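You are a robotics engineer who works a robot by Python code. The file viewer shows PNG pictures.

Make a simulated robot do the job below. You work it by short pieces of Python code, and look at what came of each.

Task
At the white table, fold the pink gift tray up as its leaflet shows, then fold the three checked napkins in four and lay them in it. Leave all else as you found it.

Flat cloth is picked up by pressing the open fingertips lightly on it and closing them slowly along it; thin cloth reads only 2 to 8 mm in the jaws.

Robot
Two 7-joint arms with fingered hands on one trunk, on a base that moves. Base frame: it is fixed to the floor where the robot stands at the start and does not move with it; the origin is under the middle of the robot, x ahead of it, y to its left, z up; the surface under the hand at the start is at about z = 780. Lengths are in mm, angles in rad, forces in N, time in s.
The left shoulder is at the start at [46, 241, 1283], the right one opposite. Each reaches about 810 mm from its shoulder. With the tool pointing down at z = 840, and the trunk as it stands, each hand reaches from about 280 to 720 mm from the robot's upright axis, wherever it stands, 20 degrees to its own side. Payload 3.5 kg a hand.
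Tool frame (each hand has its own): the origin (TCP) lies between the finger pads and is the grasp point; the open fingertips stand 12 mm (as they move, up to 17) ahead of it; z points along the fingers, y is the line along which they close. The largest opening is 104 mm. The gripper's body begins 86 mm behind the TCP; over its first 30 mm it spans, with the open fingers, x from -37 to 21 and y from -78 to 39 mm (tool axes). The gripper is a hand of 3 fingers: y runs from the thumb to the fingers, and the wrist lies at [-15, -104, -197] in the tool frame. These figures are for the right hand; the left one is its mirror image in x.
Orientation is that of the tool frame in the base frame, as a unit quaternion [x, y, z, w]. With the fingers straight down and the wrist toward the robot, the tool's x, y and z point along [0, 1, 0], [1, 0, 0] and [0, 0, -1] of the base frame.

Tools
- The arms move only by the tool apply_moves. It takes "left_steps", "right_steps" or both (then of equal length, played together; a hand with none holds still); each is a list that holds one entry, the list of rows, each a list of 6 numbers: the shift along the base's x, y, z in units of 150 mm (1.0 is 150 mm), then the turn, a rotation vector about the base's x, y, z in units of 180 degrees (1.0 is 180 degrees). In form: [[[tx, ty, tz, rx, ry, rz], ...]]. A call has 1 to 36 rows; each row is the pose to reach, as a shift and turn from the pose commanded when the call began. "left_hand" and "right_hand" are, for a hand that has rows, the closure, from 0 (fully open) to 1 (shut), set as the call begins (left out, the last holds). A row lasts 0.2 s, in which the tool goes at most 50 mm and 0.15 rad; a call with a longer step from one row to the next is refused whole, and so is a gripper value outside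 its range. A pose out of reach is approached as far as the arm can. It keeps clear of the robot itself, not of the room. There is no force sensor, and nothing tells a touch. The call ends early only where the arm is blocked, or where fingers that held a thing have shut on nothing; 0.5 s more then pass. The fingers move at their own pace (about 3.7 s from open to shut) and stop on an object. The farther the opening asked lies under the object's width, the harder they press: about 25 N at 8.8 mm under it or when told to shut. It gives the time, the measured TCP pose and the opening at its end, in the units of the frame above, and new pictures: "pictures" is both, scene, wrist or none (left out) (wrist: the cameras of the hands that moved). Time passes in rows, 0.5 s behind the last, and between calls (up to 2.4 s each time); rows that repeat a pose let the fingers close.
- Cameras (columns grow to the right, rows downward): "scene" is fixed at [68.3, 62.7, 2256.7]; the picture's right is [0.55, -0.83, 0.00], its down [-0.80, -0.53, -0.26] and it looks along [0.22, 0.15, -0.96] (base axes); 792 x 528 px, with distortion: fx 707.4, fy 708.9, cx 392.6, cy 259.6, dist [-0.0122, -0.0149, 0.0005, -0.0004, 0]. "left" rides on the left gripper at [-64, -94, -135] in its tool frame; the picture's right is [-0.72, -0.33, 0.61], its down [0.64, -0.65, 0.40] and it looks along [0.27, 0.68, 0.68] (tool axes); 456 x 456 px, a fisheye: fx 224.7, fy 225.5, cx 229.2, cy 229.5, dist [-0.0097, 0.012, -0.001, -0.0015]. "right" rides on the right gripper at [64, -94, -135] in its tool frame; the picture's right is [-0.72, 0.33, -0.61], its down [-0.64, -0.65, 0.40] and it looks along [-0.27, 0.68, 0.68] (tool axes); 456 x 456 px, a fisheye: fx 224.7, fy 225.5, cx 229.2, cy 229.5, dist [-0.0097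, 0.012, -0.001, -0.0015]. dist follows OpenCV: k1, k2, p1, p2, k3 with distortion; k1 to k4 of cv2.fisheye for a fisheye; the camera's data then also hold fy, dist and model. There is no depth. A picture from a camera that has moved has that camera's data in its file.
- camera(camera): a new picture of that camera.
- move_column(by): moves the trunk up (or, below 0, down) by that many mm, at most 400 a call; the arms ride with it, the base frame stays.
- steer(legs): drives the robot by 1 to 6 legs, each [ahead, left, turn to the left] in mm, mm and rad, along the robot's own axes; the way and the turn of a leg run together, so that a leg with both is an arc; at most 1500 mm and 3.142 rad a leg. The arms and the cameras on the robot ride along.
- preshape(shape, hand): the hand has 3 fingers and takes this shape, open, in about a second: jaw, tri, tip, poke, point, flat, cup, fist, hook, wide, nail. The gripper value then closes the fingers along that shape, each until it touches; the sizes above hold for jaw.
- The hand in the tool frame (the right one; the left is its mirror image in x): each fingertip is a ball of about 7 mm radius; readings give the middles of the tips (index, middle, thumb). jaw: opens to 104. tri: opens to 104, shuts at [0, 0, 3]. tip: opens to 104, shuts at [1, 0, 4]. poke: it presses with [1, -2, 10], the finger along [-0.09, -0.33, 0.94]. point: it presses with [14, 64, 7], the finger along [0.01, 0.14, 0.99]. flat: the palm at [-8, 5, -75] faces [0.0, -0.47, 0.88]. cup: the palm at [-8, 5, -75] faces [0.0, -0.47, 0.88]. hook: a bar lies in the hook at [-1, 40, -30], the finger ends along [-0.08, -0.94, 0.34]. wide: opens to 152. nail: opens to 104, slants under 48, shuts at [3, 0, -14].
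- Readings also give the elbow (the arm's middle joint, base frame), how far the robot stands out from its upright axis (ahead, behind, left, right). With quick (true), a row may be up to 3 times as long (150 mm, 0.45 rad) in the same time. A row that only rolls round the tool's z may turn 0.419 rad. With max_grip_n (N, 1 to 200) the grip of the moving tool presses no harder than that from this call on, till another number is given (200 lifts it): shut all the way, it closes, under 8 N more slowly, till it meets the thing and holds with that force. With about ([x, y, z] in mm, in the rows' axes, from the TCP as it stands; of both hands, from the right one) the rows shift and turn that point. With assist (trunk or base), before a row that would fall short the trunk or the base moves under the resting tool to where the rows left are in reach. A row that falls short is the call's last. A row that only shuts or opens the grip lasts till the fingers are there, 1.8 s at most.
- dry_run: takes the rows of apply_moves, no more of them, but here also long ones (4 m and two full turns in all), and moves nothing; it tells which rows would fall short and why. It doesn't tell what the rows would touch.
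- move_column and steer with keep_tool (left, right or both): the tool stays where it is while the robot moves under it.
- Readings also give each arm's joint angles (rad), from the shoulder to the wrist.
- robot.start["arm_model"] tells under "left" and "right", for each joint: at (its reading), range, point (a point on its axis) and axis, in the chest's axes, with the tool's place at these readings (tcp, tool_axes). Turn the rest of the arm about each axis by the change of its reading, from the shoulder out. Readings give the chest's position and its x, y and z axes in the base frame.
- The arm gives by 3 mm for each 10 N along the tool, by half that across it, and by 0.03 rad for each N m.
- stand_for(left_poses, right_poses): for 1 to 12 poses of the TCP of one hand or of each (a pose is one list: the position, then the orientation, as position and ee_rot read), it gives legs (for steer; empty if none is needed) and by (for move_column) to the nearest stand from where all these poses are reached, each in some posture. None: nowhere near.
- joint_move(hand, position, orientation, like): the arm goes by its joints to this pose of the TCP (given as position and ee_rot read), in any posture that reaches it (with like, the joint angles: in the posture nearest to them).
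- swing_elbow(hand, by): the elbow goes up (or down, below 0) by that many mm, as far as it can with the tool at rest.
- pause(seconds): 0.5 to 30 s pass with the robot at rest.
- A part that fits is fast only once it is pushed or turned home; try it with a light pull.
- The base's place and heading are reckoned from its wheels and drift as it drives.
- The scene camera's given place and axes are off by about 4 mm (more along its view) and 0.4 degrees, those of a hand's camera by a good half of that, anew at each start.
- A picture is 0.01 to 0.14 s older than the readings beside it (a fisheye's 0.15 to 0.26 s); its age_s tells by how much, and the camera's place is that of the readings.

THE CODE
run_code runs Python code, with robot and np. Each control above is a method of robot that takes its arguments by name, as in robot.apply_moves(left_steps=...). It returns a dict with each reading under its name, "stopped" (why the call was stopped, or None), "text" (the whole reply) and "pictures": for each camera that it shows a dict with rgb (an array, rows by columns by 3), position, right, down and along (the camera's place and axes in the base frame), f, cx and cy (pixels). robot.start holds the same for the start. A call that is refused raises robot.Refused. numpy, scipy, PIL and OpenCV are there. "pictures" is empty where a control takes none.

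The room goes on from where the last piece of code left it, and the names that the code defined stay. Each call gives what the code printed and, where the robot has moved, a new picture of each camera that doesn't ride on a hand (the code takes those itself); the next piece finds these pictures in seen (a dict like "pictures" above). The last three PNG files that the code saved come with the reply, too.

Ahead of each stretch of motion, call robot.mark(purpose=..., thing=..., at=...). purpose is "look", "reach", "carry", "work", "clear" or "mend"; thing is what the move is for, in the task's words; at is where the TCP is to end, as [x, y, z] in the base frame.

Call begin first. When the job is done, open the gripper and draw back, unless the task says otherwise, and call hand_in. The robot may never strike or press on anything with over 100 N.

Request:
begin()

```text
The code runs in /workdir/runs/start0.
clock: 0.0
left_position: [389.3, 127.8, 1002.3]
left_ee_rot: [0.707, 0.707, 0.0, 0.0]
left_finger_gap: 103.7
left_shape: jaw
left_fingertips: [[-6.1, 58.0, 2.5], [11.6, 59.1, 4.1], [-0.2, -59.4, 1.7]]
left_joint angles: [0.915, 0.675, -1.157, 2.375, 0.449, -1.789, 1.321]
left_elbow: [242.0, 409.0, 1123.0]
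right_position: [382.3, -146.9, 1001.9]
right_ee_rot: [0.706, 0.708, 0.0, 0.0]
right_finger_gap: 103.6
right_shape: jaw
right_fingertips: [[5.7, 58.1, 3.0], [-11.3, 58.8, 4.0], [0.2, -59.2, 2.3]]
right_joint angles: [0.164, -0.093, -0.297, 2.424, -0.244, -1.897, 0.129]
right_elbow: [101.0, -204.0, 987.0]
trunk travel left (down, up): [-378.0, 376.0]
robot x, y, heading: [-1.3, 1.5, -0.001]
stands out: [460.0, 240.0, 480.0, 300.0]
chest position: [26.4, 0.0, 1284.2]
chest axes: [[0.9973, 0.0, -0.0734], [0.0, 1.0, 0.0], [0.0734, 0.0, 0.9973]]
at 0 s; pictures: scene
```

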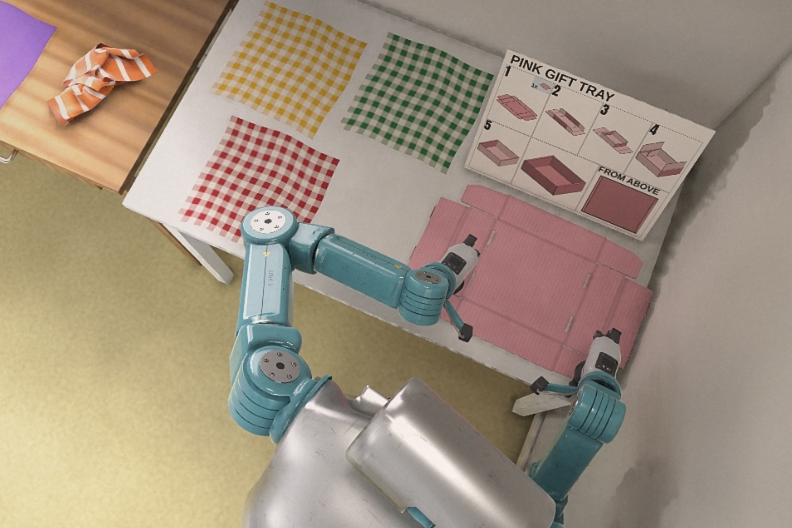

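```python
import numpy as np, cv2
from PIL import Image
print(robot.start.keys())
print(robot.start['pictures'].keys())
print(robot.start['text'])
print(robot.start['arm_model'])
P={}
for c in ['scene','left','right']:
    r=robot.camera(camera=c)
    P[c]=r['pictures'][c]
    print(c,{k:v for k,v in P[c].items() if k!='rgb'})
im=Image.fromarray(P['scene']['rgb'])
im.crop((440,30,740,260)).resize((1500,1150),Image.LANCZOS).save('a.png')
Image.fromarray(P['left']['rgb']).resize((1000,1000),Image.LANCZOS).save('b.png')
Image.fromarray(P['right']['rgb']).resize((1000,1000),Image.LANCZOS).save('c.png')
```

```text
dict_keys(['stopped', 'text', 'clock', 'left_position', 'left_ee_rot', 'left_finger_gap', 'left_shape', 'left_fingertips', 'left_joint angles', 'left_elbow', 'right_position', 'right_ee_rot', 'right_finger_gap', 'right_shape', 'right_fingertips', 'right_joint angles', 'right_elbow', 'trunk travel left (down, up)', 'robot x, y, heading', 'stands out', 'chest position', 'chest axes', 'pictures', 'arm_model'])
dict_keys(['scene', 'right', 'left'])
clock: 0.0
left_position: [389.3, 127.8, 1002.3]
left_ee_rot: [0.707, 0.707, 0.0, 0.0]
left_finger_gap: 103.7
left_shape: jaw
left_fingertips: [[-6.1, 58.0, 2.5], [11.6, 59.1, 4.1], [-0.2, -59.4, 1.7]]
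left_joint angles: [0.915, 0.675, -1.157, 2.375, 0.449, -1.789, 1.321]
left_elbow: [242.0, 409.0, 1123.0]
right_position: [382.3, -146.9, 1001.9]
right_ee_rot: [0.706, 0.708, 0.0, 0.0]
right_finger_gap: 103.6
right_shape: jaw
right_fingertips: [[5.7, 58.1, 3.0], [-11.3, 58.8, 4.0], [0.2, -59.2, 2.3]]
right_joint angles: [0.164, -0.093, -0.297, 2.424, -0.244, -1.897, 0.129]
right_elbow: [101.0, -204.0, 987.0]
trunk travel left (down, up): [-378.0, 376.0]
robot x, y, heading: [-1.3, 1.5, -0.001]
stands out: [460.0, 240.0, 480.0, 300.0]
chest position: [26.4, 0.0, 1284.2]
chest axes: [[0.9973, 0.0, -0.0734], [0.0, 1.0, 0.0], [0.0734, 0.0, 0.9973]]
{'left': {'at': [0.91368, 0.67544, -1.15768, 2.37592, 0.44855, -1.78949, 1.32174], 'range': [[-1.15192, 2.96706], [-0.40143, 2.56563], [-2.56563, 2.56563], [0.03491, 2.51327], [-2.86234, 2.86234], [-2.00713, 2.00713], [-3.00197, 3.00197]], 'point': [[20.0, 173.5, 0.0], [20.0, 240.5, 0.0], [75.9, 297.1, -43.1], [226.4, 408.5, -144.7], [256.7, 321.9, -126.2], [264.0, 142.8, -65.3], [300.2, 142.8, -106.7]], 'axis': [[0.0, -1.0, 0.0], [0.6108, 0.0, 0.7918], [-0.618, -0.6252, 0.4767], [-0.3607, -0.3133, -0.8785], [-0.0386, 0.9461, -0.3216], [-0.7292, -0.2467, -0.6383], [-0.6586, -0.0004, 0.7525]], 'slides': [False, False, False, False, False, False, False], 'tcp': [382.6, 127.8, -254.4], 'tool_axes': [[-0.0004, 1.0, 0.0002], [0.9973, 0.0004, 0.0731], [0.0731, 0.0002, -0.9973]]}, 'right': {'at': [0.16336, -0.09303, -0.29706, 2.42409, -0.244, -1.8977, 0.12846], 'range': [[-1.15192, 2.96706], [-0.40143, 2.56563], [-2.56563, 2.56563], [0.03491, 2.51327], [-2.86234, 2.86234], [-2.00713, 2.00713], [-3.00197, 3.00197]], 'point': [[20.0, -173.5, 0.0], [20.0, -240.5, 0.0], [34.7, -232.1, -88.9], [95.8, -204.1, -291.1], [163.3, -185.2, -229.0],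 [257.1, -162.2, -66.2], [293.3, -162.1, -107.6]], 'axis': [[0.0, -1.0, 0.0], [-0.9867, 0.0, -0.1626], [0.1619, 0.0929, -0.9824], [0.3033, -0.9521, -0.04], [0.4954, 0.1217, 0.8601], [0.0977, -0.9917, 0.084], [0.6583, 0.0011, -0.7527]], 'slides': [False, False, False, False, False, False, False], 'tcp': [375.6, -146.9, -255.3], 'tool_axes': [[-0.0013, 1.0, 0.0003], [0.9973, 0.0013, 0.0727], [0.0727, 0.0004, -0.9974]]}}
scene {'position': array([  68.3,   62.7, 2256.7]), 'right': array([ 0.5539, -0.8326,  0.    ]), 'down': array([-0.803 , -0.5342, -0.2642]), 'along': array([ 0.22  ,  0.1464, -0.9645]), 'f': 707.4, 'cx': 392.6, 'cy': 259.6, 'fy': 708.9, 'dist': array([-0.0122, -0.0149,  0.0005, -0.0004,  0.    ]), 'model': 'radial', 'age_s': 0.018}
left {'position': array([ 294.4,   62.5, 1138.1]), 'right': array([-0.3252, -0.7197, -0.6135]), 'down': array([-0.653 ,  0.6401, -0.4048]), 'along': array([ 0.6839,  0.269 , -0.6781]), 'f': 224.7, 'cx': 229.2, 'cy': 229.5, 'fy': 225.5, 'dist': array([-0.0097,  0.012 , -0.001 , -0.0015]), 'model': 'fisheye', 'age_s': 0.177}
right {'position': array([ 288. ,  -81.7, 1137.5]), 'right': array([ 0.3273, -0.7188,  0.6134]), 'down': array([-0.6516, -0.6418, -0.4043]), 'along': array([ 0.6843, -0.2674, -0.6784]), 'f': 224.7, 'cx': 229.2, 'cy': 229.5, 'fy': 225.5, 'dist': array([-0.0097,  0.012 , -0.001 , -0.0015]), 'model': 'fisheye', 'age_s': 0.215}
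at 0 s; pictures: a.png, b.png, c.png
```

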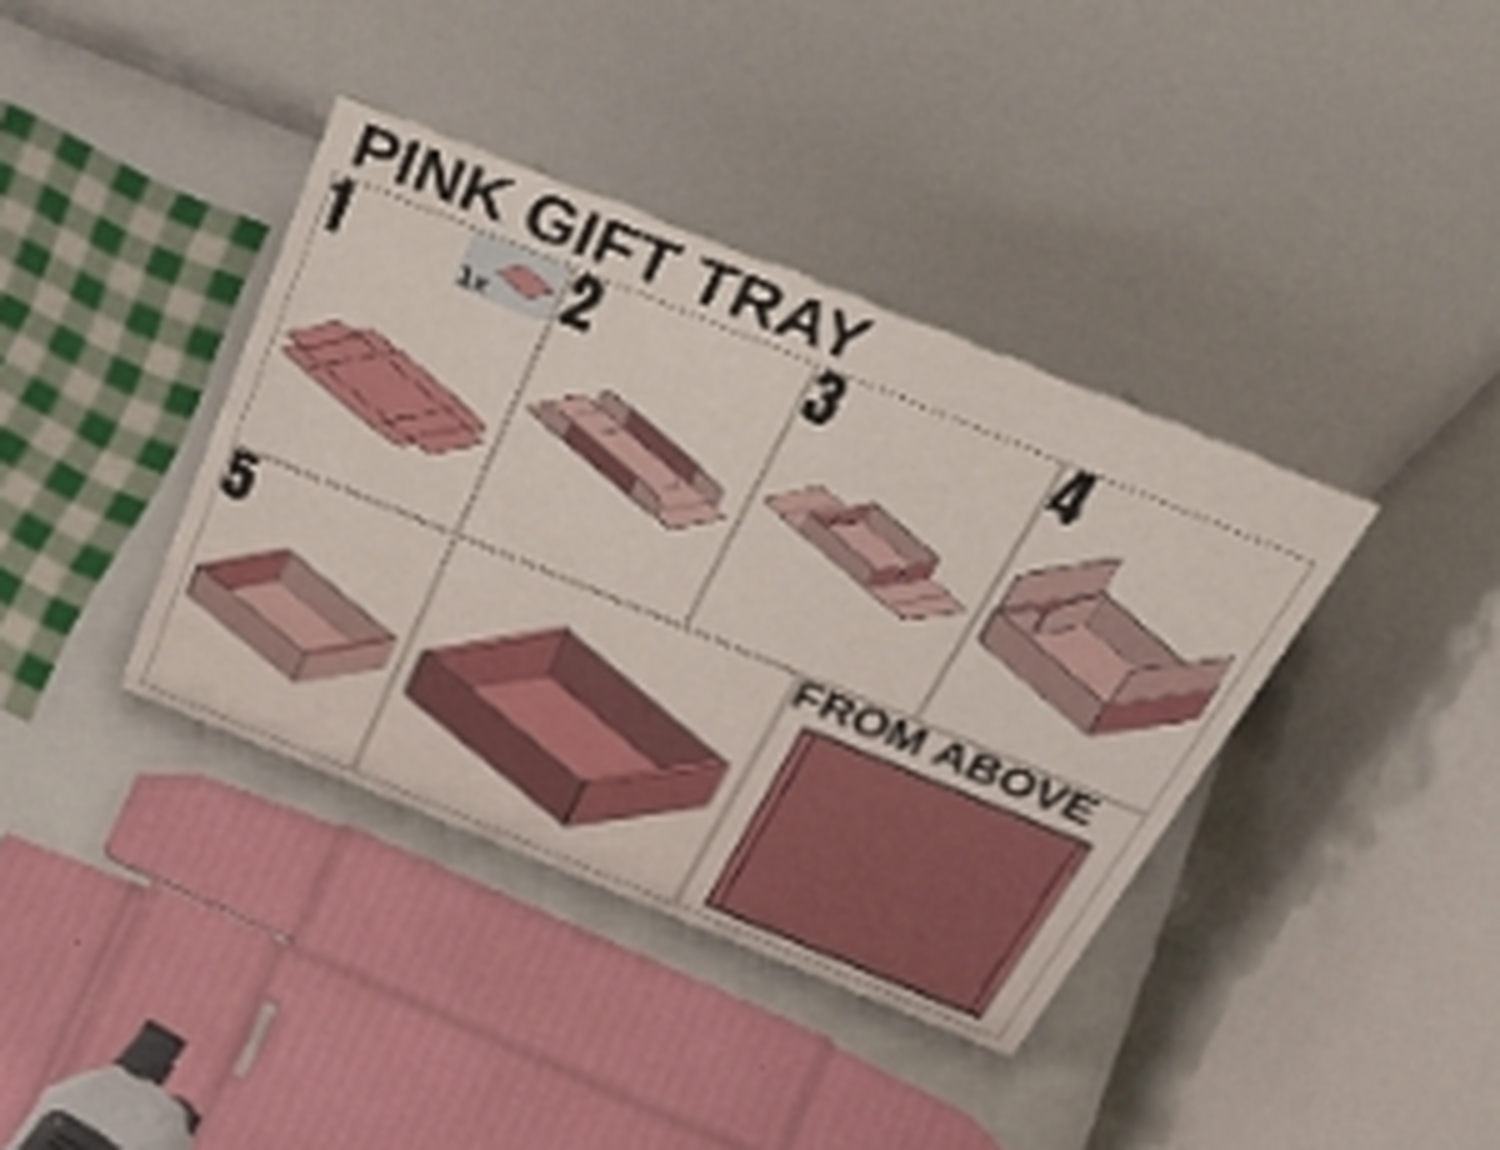

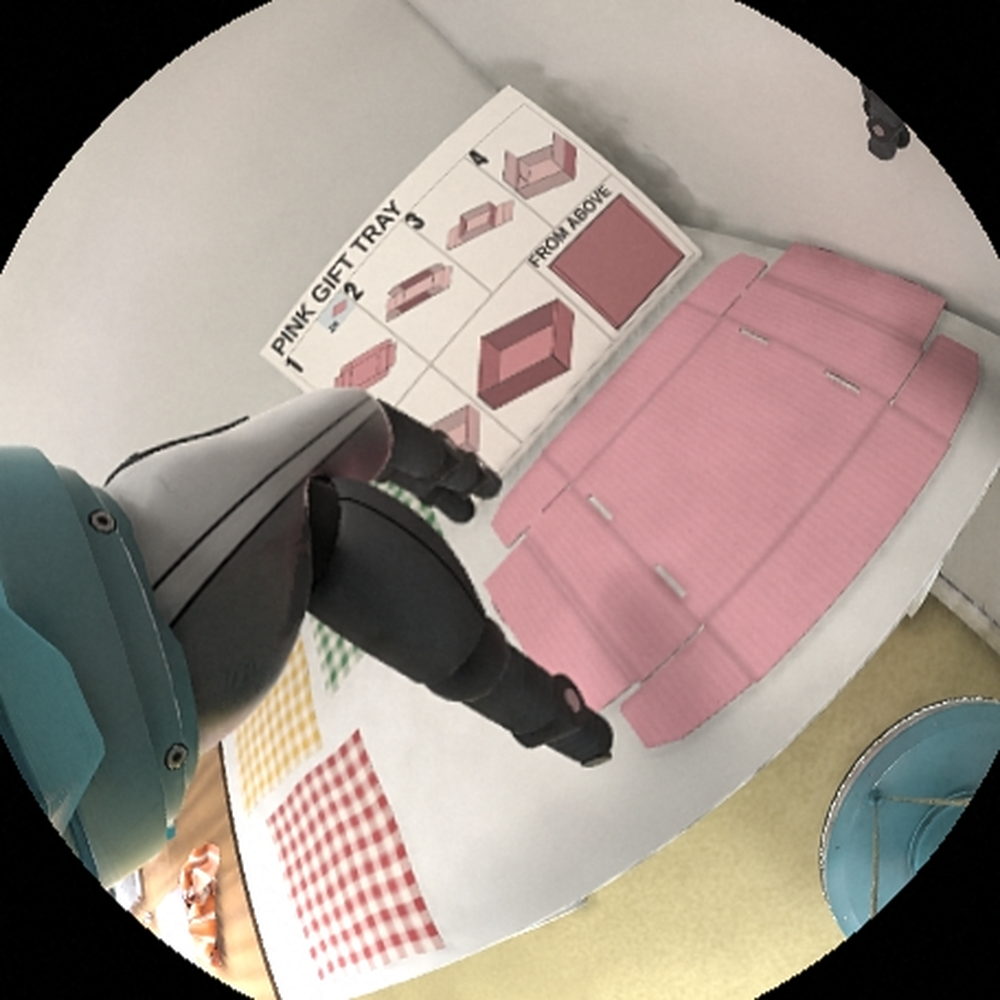

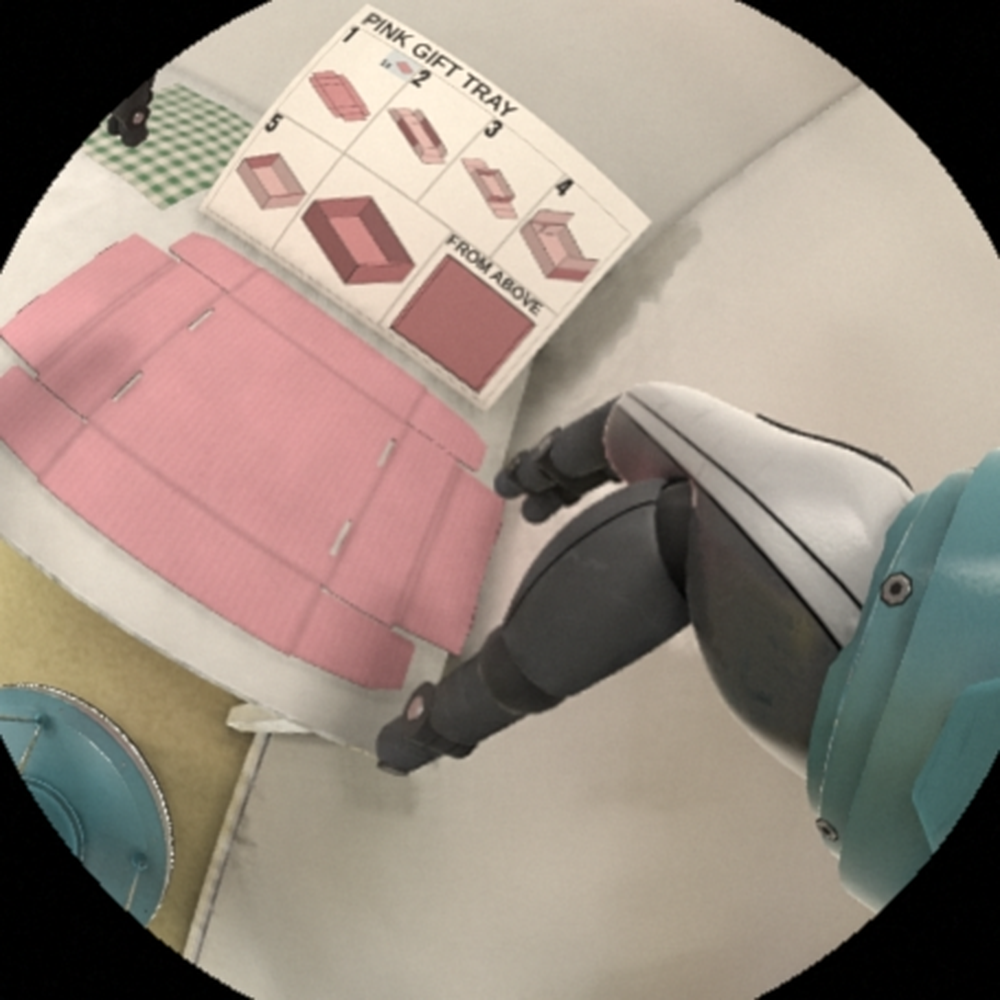

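```python
from scipy.spatial.transform import Rotation as Rot
from PIL import ImageDraw
def proj(c,X):
    X=np.asarray(X,float); d=X-np.array(c['position'])
    x=d@np.array(c['right']); y=d@np.array(c['down']); z=d@np.array(c['along'])
    k=c['dist']
    if c['model']=='fisheye':
        r=np.hypot(x,y); th=np.arctan2(r,z)
        td=th*(1+k[0]*th**2+k[1]*th**4+k[2]*th**6+k[3]*th**8)
        s=td/np.maximum(r,1e-9)
        return np.stack([c['f']*x*s+c['cx'],c['fy']*y*s+c['cy']],-1)
    a=x/z;b=y/z;r2=a*a+b*b
    q=1+k[0]*r2+k[1]*r2**2+k[4]*r2**3
    a2=a*q+2*k[2]*a*b+k[3]*(r2+2*a*a); b2=b*q+k[2]*(r2+2*b*b)+2*k[3]*a*b
    return np.stack([c['f']*a2+c['cx'],c['fy']*b2+c['cy']],-1)
def ray(c,u,v):
    K=np.array([[c['f'],0,c['cx']],[0,c['fy'],c['cy']],[0,0,1.]])
    if c['model']=='fisheye':
        a=(u-c['cx'])/c['f'];b=(v-c['cy'])/c['fy'];td=np.hypot(a,b);th=td;k=c['dist']
        for i in range(20): th=td/(1+k[0]*th**2+k[1]*th**4+k[2]*th**6+k[3]*th**8)
        d=np.array([np.sin(th)*a/max(td,1e-9),np.sin(th)*b/max(td,1e-9),np.cos(th)])
    else:
        p=cv2.undistortPoints(np.array([[[u,v]]],float),K,np.array(c['dist']))[0,0]
        d=np.array([p[0],p[1],1.])
    d=d[0]*np.array(c['right'])+d[1]*np.array(c['down'])+d[2]*np.array(c['along'])
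    return d/np.linalg.norm(d)
def hit(c,u,v,z):
    d=ray(c,u,v);p=np.array(c['position']);return p+d*(z-p[2])/d[2]
def tri(obs):
    A=np.zeros((3,3));b=np.zeros(3)
    for c,u,v in obs:
        d=ray(c,u,v);M=np.eye(3)-np.outer(d,d);A+=M;b+=M@np.array(c['position'])
    X=np.linalg.solve(A,b)
    return X,[np.round(proj(c,X)-[u,v],1) for c,u,v in obs]
def ortho(c,x0,x1,y0,y1,z,s=2.0,grid=50,T=None,fn=None):
    # picture: up = +x, left = +y ; T maps local->base
    xs=x1-np.arange(int((x1-x0)*s))/s; ys=y1-np.arange(int((y1-y0)*s))/s
    Y,X=np.meshgrid(ys,xs); W=np.stack([X,Y,np.full_like(X,z)],-1)
    if T is not None: W=T(W)
    uv=proj(c,W).astype(np.float32)
    o=cv2.remap(c['rgb'],uv[...,0],uv[...,1],cv2.INTER_CUBIC)
    im=Image.fromarray(o); d=ImageDraw.Draw(im,'RGBA')
    if grid:
        for x in np.arange(np.ceil(x0/grid)*grid,x1,grid):
            d.line([(0,(x1-x)*s),(im.width,(x1-x)*s)],fill=(0,0,255,60)); d.text((2,(x1-x)*s),'%d'%x,fill=(0,0,255,255))
        for y in np.arange(np.ceil(y0/grid)*grid,y1,grid):
            d.line([((y1-y)*s,0),((y1-y)*s,im.height)],fill=(0,0,255,60)); d.text(((y1-y)*s+2,2),'%d'%y,fill=(0,0,255,255))
    if fn: im.save(fn)
    return im
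ortho(P['scene'],200,1050,-400,950,780,s=1.2,grid=100,fn='a.png')
ortho(P['left'],250,850,-350,400,780,s=2,fn='b.png')
ortho(P['right'],250,850,-350,400,780,s=2,fn='c.png')
```

```text
at 0 s; pictures: a.png, b.png, c.png
```

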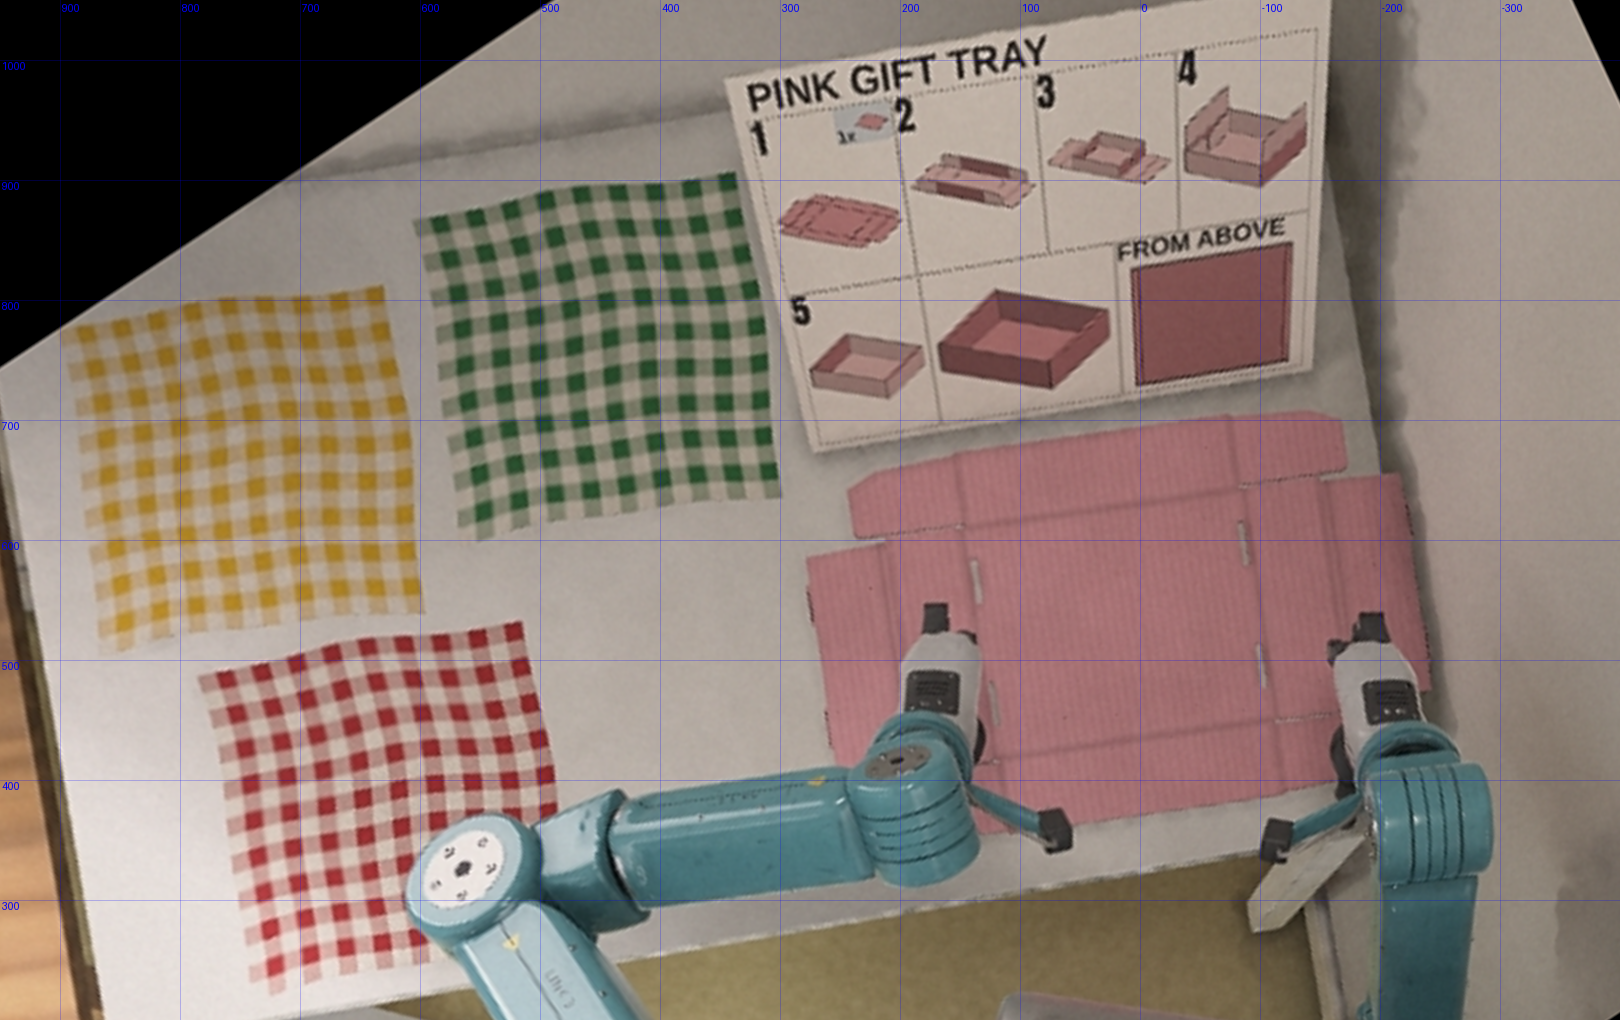

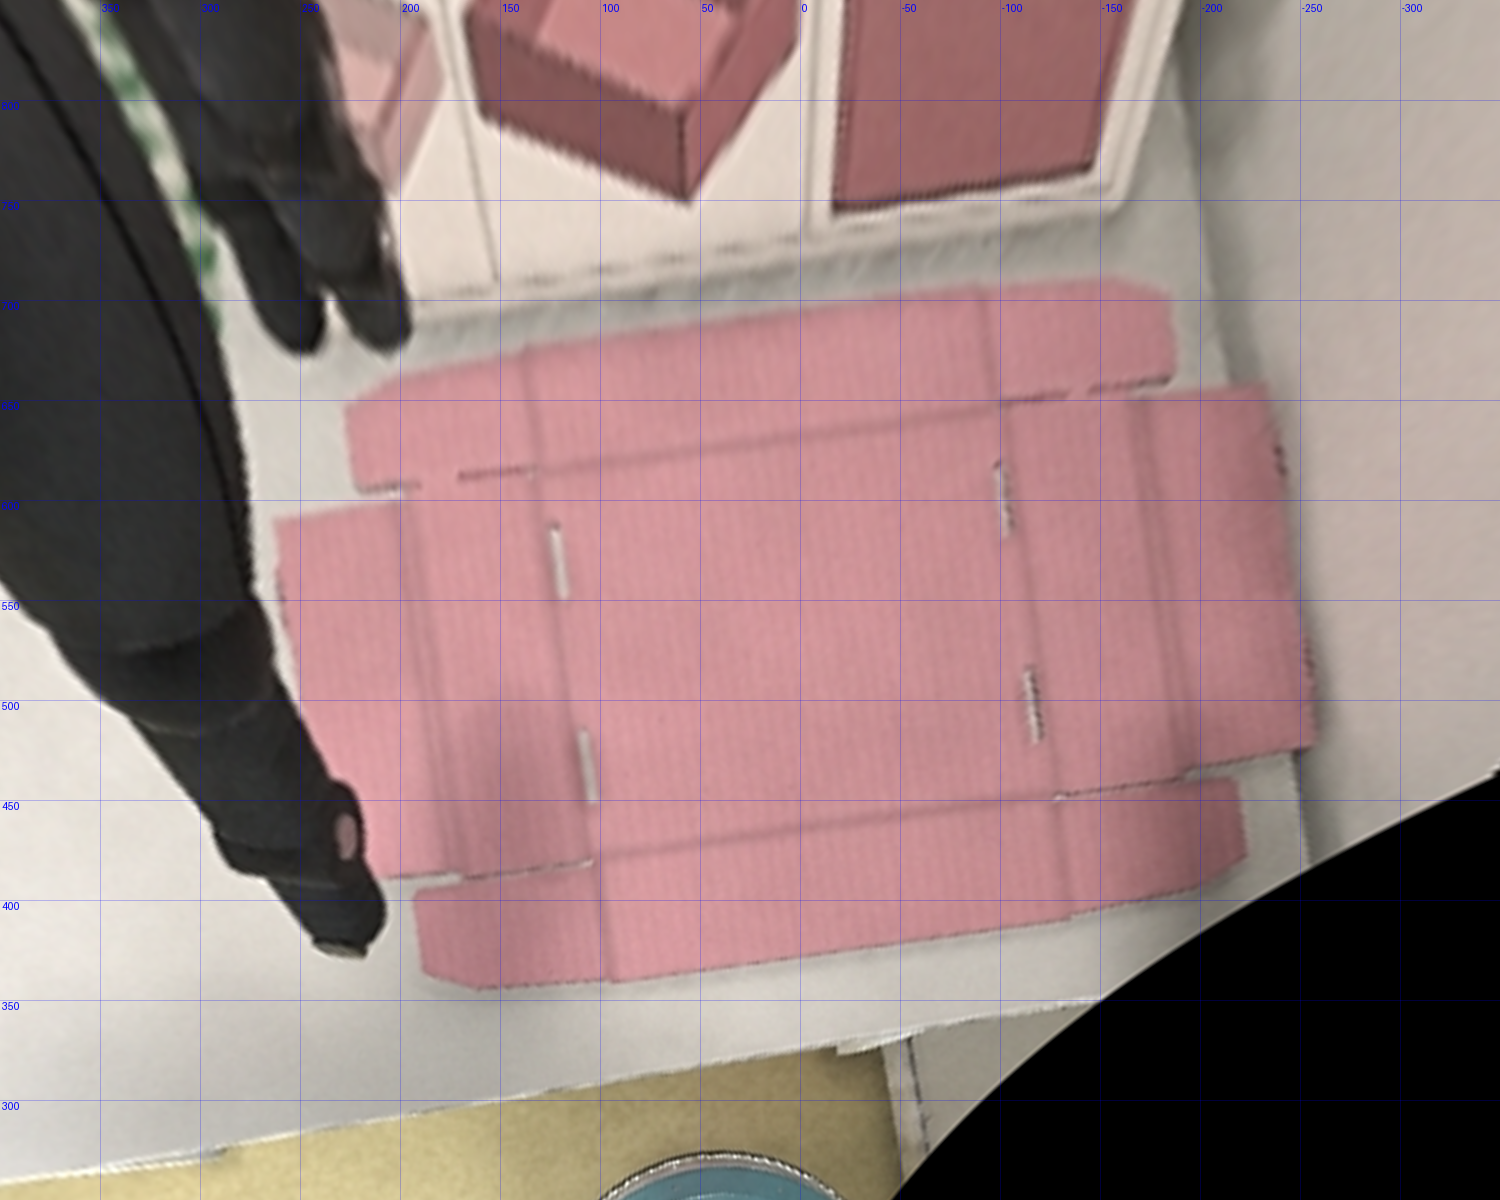

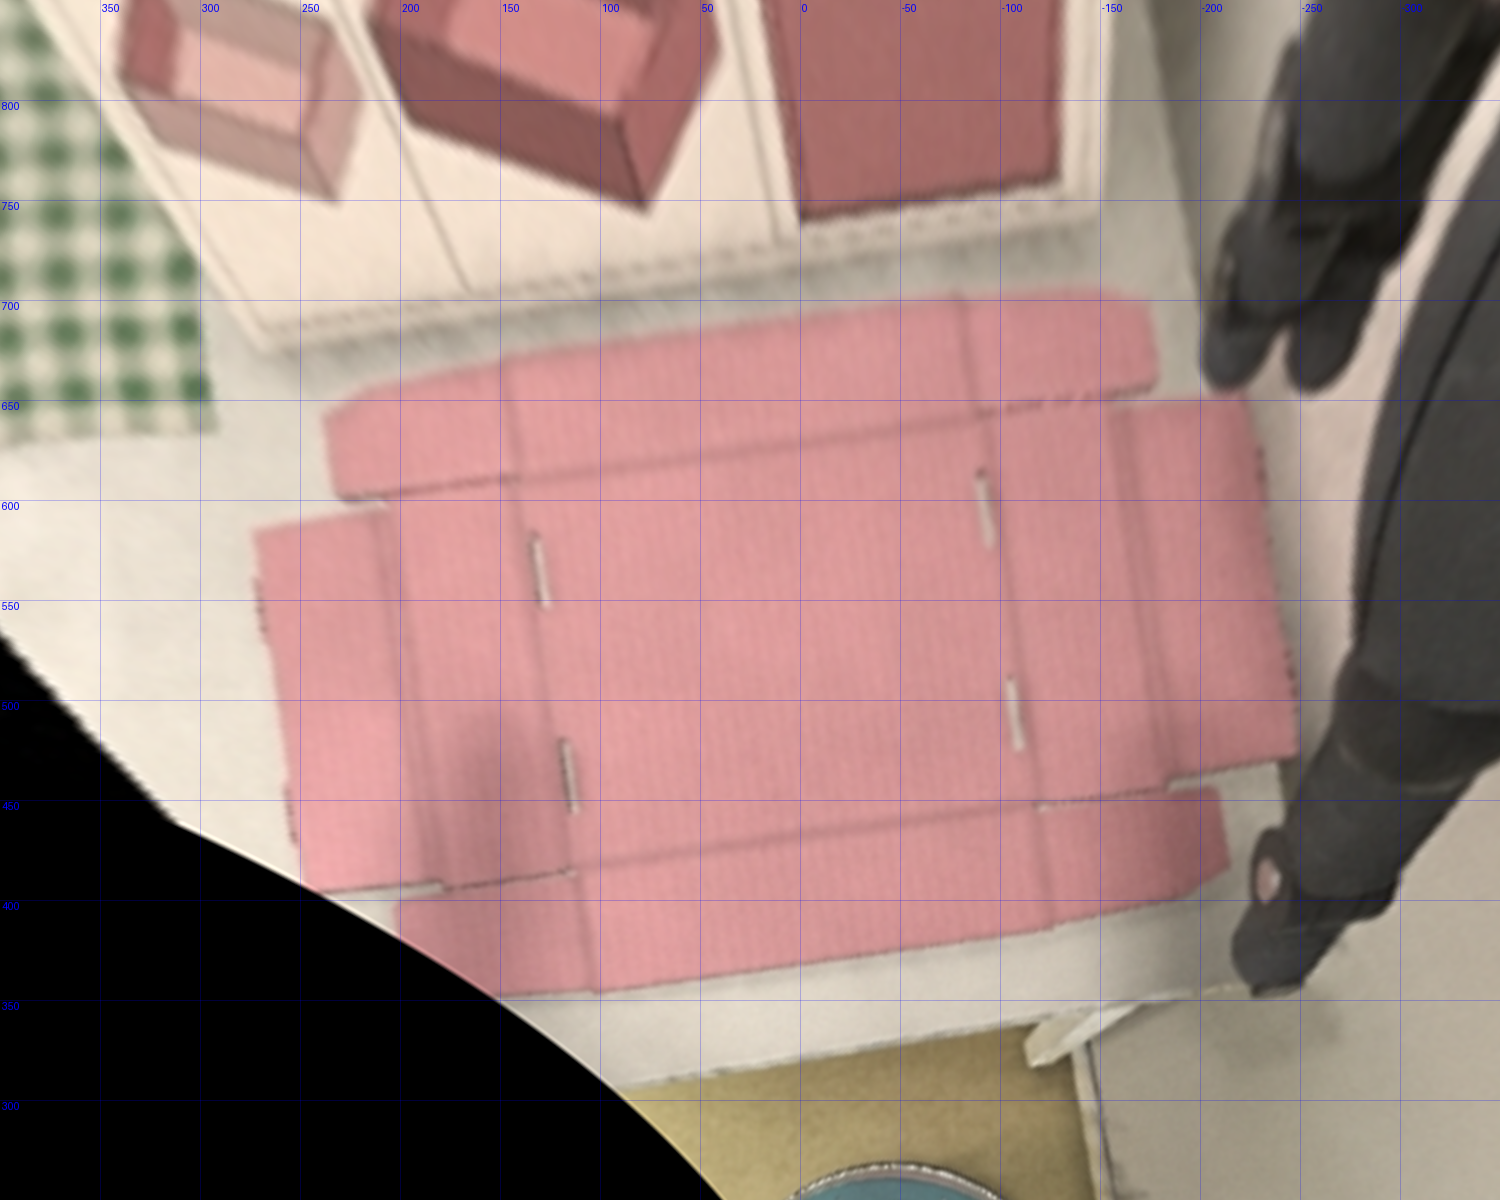

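```python
def crop(c,box,s,fn=None):
    im=Image.fromarray(c['rgb']).crop(box); im=im.resize((int(im.width*s),int(im.height*s)),Image.BICUBIC)
    if fn: im.save(fn)
    return im
crop(P['left'],(160,170,320,370),6,'a.png')
crop(P['scene'],(380,160,700,440),4.5,'b.png')
crop(P['left'],(300,20,456,240),6,'c.png')
print([m for m in dir(robot) if not m.startswith('_')])
```

```text
['Refused', 'start']
at 0 s; pictures: a.png, b.png, c.png
```

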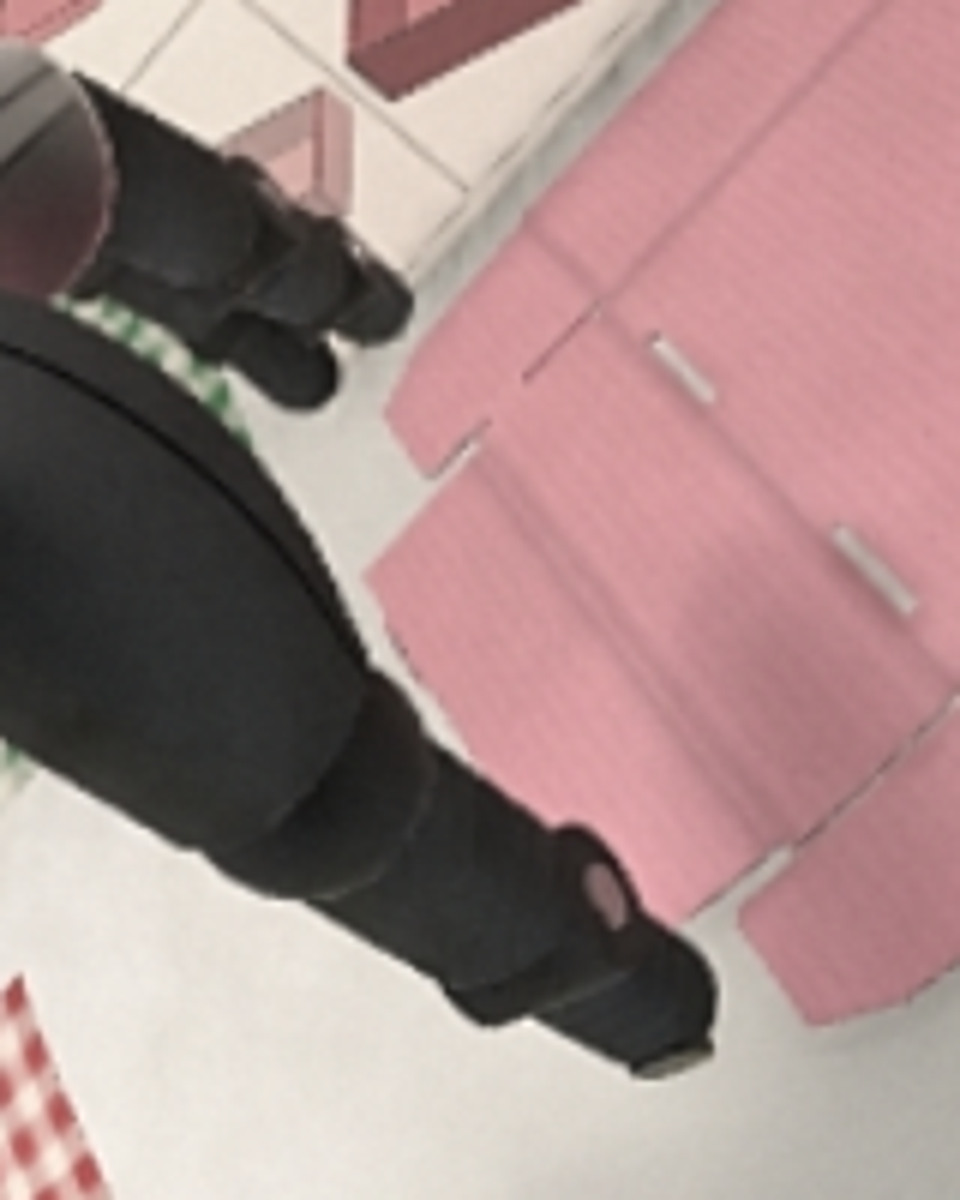

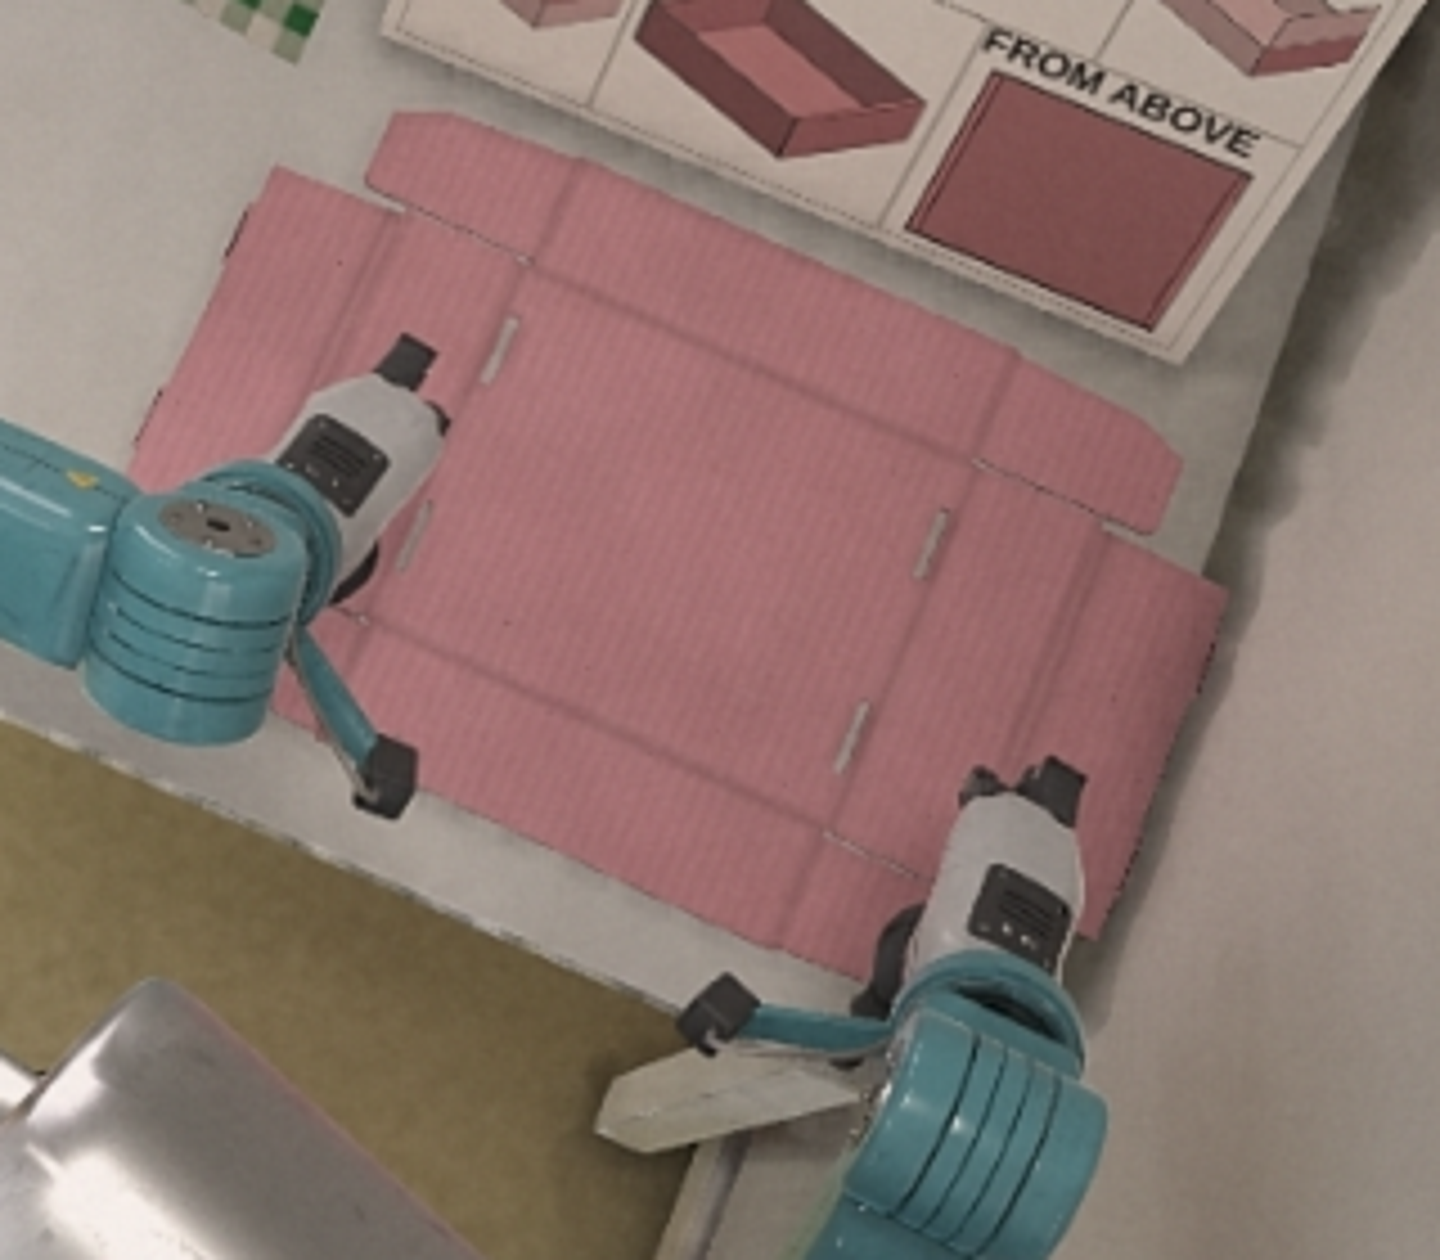

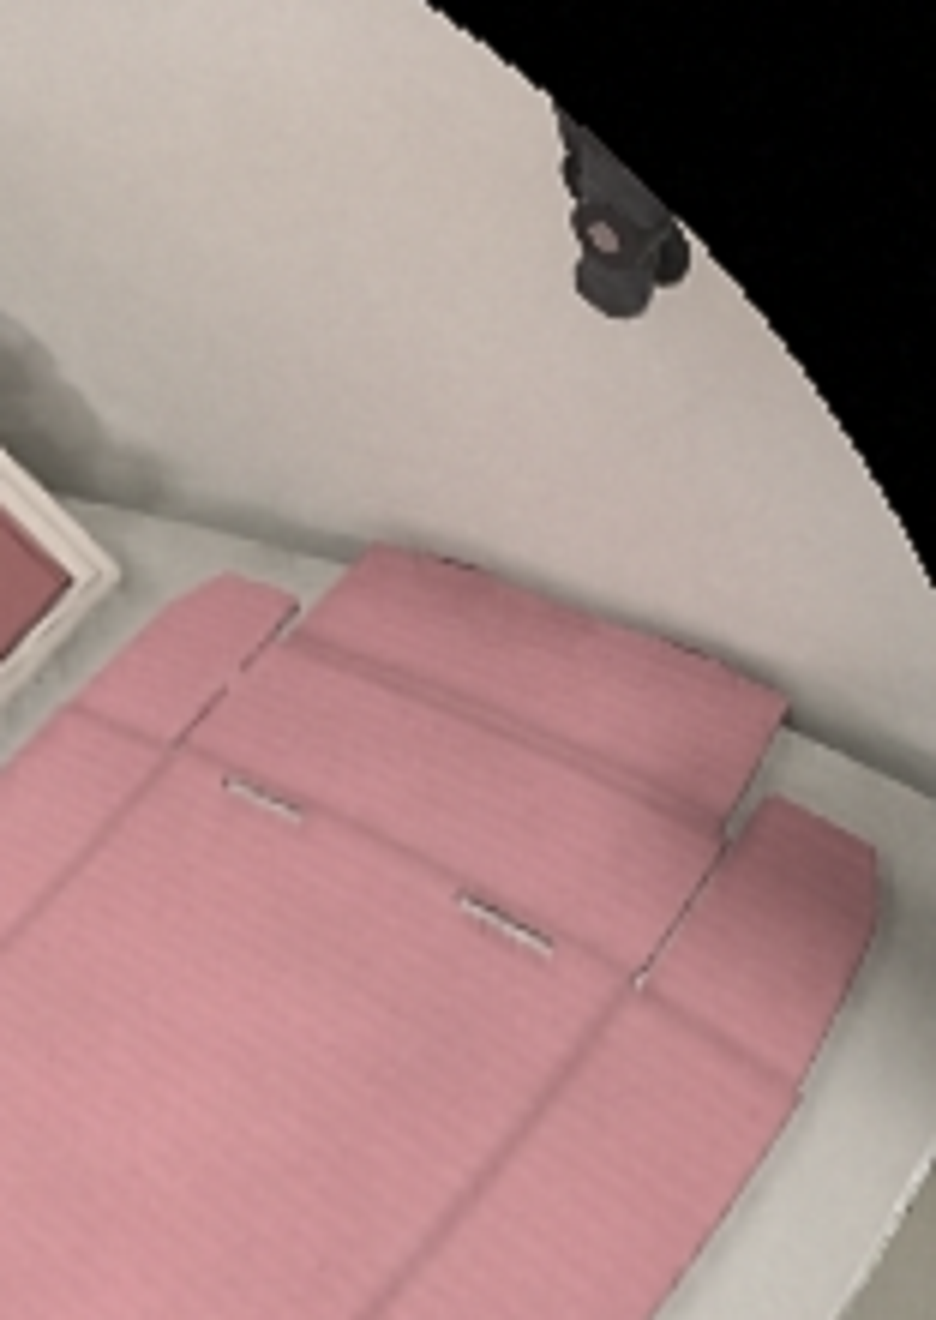

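```python
from scipy.optimize import least_squares
import pickle
ALL=[]  # (name, picture)
for c in P: ALL.append((c,P[c]))
CAL={k:np.zeros(6) for k in ['scene','left','right']}
def cal(name,c,d=None):
    d=CAL[name] if d is None else d
    M=np.stack([c['right'],c['down'],c['along']],1)
    U,_,Vt=np.linalg.svd(M);M=U@Vt
    M2=M@Rot.from_rotvec(d[3:]).as_matrix()
    o=dict(c);o['position']=np.array(c['position'])+M@d[:3];o['right'],o['down'],o['along']=M2.T
    return o
def patch(c,X,r,s=2):
    g=np.arange(-r*s,r*s+1)/s
    A,B=np.meshgrid(g,g,indexing='ij')
    W=np.stack([X[0]+A,X[1]+B,np.full_like(A,X[2])],-1)
    uv=proj(c,W).astype(np.float32)
    o=cv2.remap(c['rgb'],uv[...,0],uv[...,1],cv2.INTER_CUBIC).astype(np.float32)
    o=np.log(o+10)
    o=o-cv2.GaussianBlur(o,(0,0),8*s)
    return cv2.GaussianBlur(o,(0,0),1.0*s)
def match(cref,X,c,r=14,search=20,s=2,guess=(0,0,0)):
    t=patch(cref,X,r+search,s)[search*s:-search*s,search*s:-search*s]
    X2=np.array(X,float)+guess
    p=patch(c,X2,r+search,s)
    R=cv2.matchTemplate(p,t,cv2.TM_CCOEFF_NORMED)
    i,j=np.unravel_index(R.argmax(),R.shape)
    if i in(0,R.shape[0]-1) or j in (0,R.shape[1]-1): return None,0
    di=(R[i-1,j]-R[i+1,j])/(2*(R[i-1,j]-2*R[i,j]+R[i+1,j]));dj=(R[i,j-1]-R[i,j+1])/(2*(R[i,j-1]-2*R[i,j]+R[i,j+1]))
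    Y=X2+[(i+di)/s-search,(j+dj)/s-search,0]
    return Y,R[i,j]
# features as seen in the right camera's ortho picture
F={'slotFL':(541,570),'slotFR':(986,508),'slotNL':(570,776),'slotNR':(1014,714),'flapLF':(253,528),'flapRF':(1246,394),'flapRN':(1296,755),'earFL':(323,417),'earFLb':(345,495),'earFR':(1146,305),'earFRb':(1156,385),'earNR':(1228,866),'earNRb':(1216,788),'earNLb':(394,905),'wallNL':(596,992),'wallNR':(1053,928),'wallFL':(507,357),'wallFR':(961,290),'cNR':(1042,806),'cNL':(573,873),'cFL':(515,478),'gNR':(215,432)}
obs=[]
for k,(u,v) in F.items():
    X=np.array([850-v/2,400-u/2,780.])
    o=[(2,proj(P['right'],X))]
    s=k
    for idx,n,g in [(1,'left',(4.5,-9.5,0)),(0,'scene',(3,7,0))]:
        Y,q=match(P['right'],X,P[n],search=6,guess=g)
        s+=' %s %s %.2f'%(n,None if Y is None else np.round(Y-X,1)[:2],q)
        if q>0.8:o.append((idx,proj(P[n],Y)))
    print(s)
    if len(o)>1: obs.append((k,X,o))
```

```text
slotFL left [ 6.3 -8.2] 0.90 scene [4.3 8.1] 0.89
slotFR left [-0.6 -8.5] 0.87 scene [3.6 7. ] 0.90
slotNL left [ 5.1 -7.5] 0.83 scene [4.7 8.9] 0.64
slotNR left [ 7.5 -6.9] 0.81 scene [5.1 7. ] 0.92
flapLF left [  5.  -11.5] 0.46 scene [0.7 5.7] 0.95
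flapRF left [ 3.7 -5.4] 0.47 scene [0.7 5.7] 0.55
flapRN left [ 4.8 -6.3] 0.58 scene [3.  4.4] 0.38
earFL left [  4.2 -10.3] 0.96 scene [0.1 6.1] 0.91
earFLb left [ 4.8 -9.4] 0.93 scene [1.6 6.8] 0.87
earFR left [ 4.6 -9.2] 0.87 scene [2.2 6.4] 0.81
earFRb left [ 4.6 -8.8] 0.93 scene [3.2 6. ] 0.82
earNR left None 0.00 scene [ 5.9 11.1] 0.17
earNRb left [ 4.4 -9.5] 0.83 scene None 0.00
earNLb left None 0.00 scene None 0.00
wallNL left [ 5.2 -9.1] 0.95 scene [3.8 3.4] 0.48
wallNR left [ 4.4 -9. ] 0.94 scene [2.7 6.1] 0.96
wallFL left [  4.6 -10.9] 0.95 scene [0.5 6.5] 0.86
wallFR left [ 4.4 -9.9] 0.92 scene [2.3 6.8] 0.89
cNR left [ 4.7 -8.8] 0.82 scene [3.3 6.6] 0.84
cNL left [ 5.5 -9.3] 0.81 scene [1.1 3.5] 0.41
cFL left [ 4.5 -9.8] 0.87 scene [1.  5.5] 0.63
gNR left [ 2.5 -9.7] 0.43 scene [1.9 7.5] 0.90
at 0 s; pictures: none, as the robot has not moved
```

```python
def BA(obs,zprior=None,flat=None,verbose=True):
    # obs: list of (name,X0,[(pic index,uv)]); flat(name)->dz above common plane or None for free z
    names=['scene','left','right']
    def unpack(p):
        D={n:p[6*i:6*i+6]*[1,1,1,.001,.001,.001] for i,n in enumerate(names)}
        return D,p[18],p[19:].reshape(-1,3)
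    def res(p):
        D,z,Xs=unpack(p)
        used=set(i for o in obs for i,_ in o[2])
        C={i:cal(ALL[i][0],ALL[i][1],D[ALL[i][0]]) for i in used}
        r=[]
        for (k,X0,o),X in zip(obs,Xs):
            for i,uv in o: r+=list((proj(C[i],X)-uv)/0.35)
            f=flat(k) if flat else (0,1.0)
            r.append((X[2]-z-f[0])/f[1])
        r+=list(p[0:6]/[3,3,6,5,5,5])+list(p[6:12]/[2,2,2,3,3,3])+list(p[12:18]/[2,2,2,3,3,3])
        if zprior: r.append((z-zprior[0])/zprior[1])
        return np.array(r)
    p0=np.concatenate([np.concatenate([CAL[n]/[1,1,1,.001,.001,.001] for n in names]),[obs[0][1][2]],np.concatenate([o[1] for o in obs])])
    s=least_squares(res,p0,loss='soft_l1',f_scale=2.)
    D,z,Xs=unpack(s.x)
    cov=np.linalg.inv(s.jac.T@s.jac)
    if verbose:
        print('z',round(z,2),'+-',np.sqrt(cov[18,18]).round(2),'rms',np.sqrt(np.mean(s.fun**2)).round(2))
        for i,n in enumerate(names): print(n,s.x[6*i:6*i+6].round(1),np.sqrt(np.diag(cov))[6*i:6*i+6].round(1))
    return D,z,{o[0]:X for o,X in zip(obs,Xs)}
ob=[o for o in obs if not o[0].startswith('slot')]
D,z,Xs=BA(ob,flat=lambda k:(0,0.5) if k[0]=='c' else (0,4))
for k in Xs: print(k,Xs[k].round(1))
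```

```text
z 780.61 +- 3.22 rms 0.42
scene [ 1.4  1.1  1.8 -2.3  5.1  3.2] [2.9 2.9 5.9 2.2 2.3 2.5]
left [-2.2  4.1 -0.8 -1.9 -1.6 -0.2] [1.8 2.2 1.6 2.6 2.6 2.2]
right [ 2.4  0.4  2.3 -1.2  2.3 -0.4] [2.  1.7 1.7 2.5 2.7 2.2]
flapLF [587.2 268.  780.9]
earFL [642.  233.1 781.1]
earFLb [604.8 223.4 779.8]
earFR [ 699.4 -177.2  780.2]
earFRb [ 660.8 -182.5  779. ]
earNRb [ 457.5 -211.2  781.4]
wallNL [356.3  97.6 781.1]
wallNR [ 387.9 -129.9  781.3]
wallFL [671.9 141.2 781.4]
wallFR [706.7 -84.7 780.4]
cNR [ 449.3 -124.5  780.6]
cNL [415.9 109.1 780.6]
cFL [612.5 137.8 780.6]
gNR [636.9 288.8 779.1]
at 0 s; pictures: none, as the robot has not moved
```

```python
S=robot.start
def tips(r,h):
    R=Rot.from_quat(r[h+'_ee_rot']).as_matrix()
    return np.array(r[h+'_position'])+np.array(r[h+'_fingertips'])@R.T
def balls(c,pts,box,s,fn=None,rad=7):
    im=crop(c,box,s); d=ImageDraw.Draw(im)
    for X in pts:
        v=X-c['position'];v/=np.linalg.norm(v);a=np.cross(v,[0,0,1.]);a/=np.linalg.norm(a);b=np.cross(v,a)
        t=np.linspace(0,6.29,40)
        uv=proj(c,X+rad*(np.outer(np.cos(t),a)+np.outer(np.sin(t),b)))
        d.line([tuple((q+.5-box[:2])*s) for q in uv],fill=(0,255,0))
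    if fn: im.save(fn)
    return im
pts=np.vstack([tips(S,'left'),tips(S,'right')])
def side(ims,fn):
    W=sum(i.width for i in ims);H=max(i.height for i in ims);o=Image.new('RGB',(W,H));x=0
    for i in ims:o.paste(i,(x,0));x+=i.width
    o.save(fn)
side([balls(P['left'],pts,(170,170,300,370),5),balls(P['right'],pts,(156,170,286,370),5)],'a.png')
side([balls(P['left'],pts,(370,20,440,100),8),balls(P['right'],pts,(20,20,90,100),8)],'b.png')
```

```text
at 0 s; pictures: a.png, b.png
```

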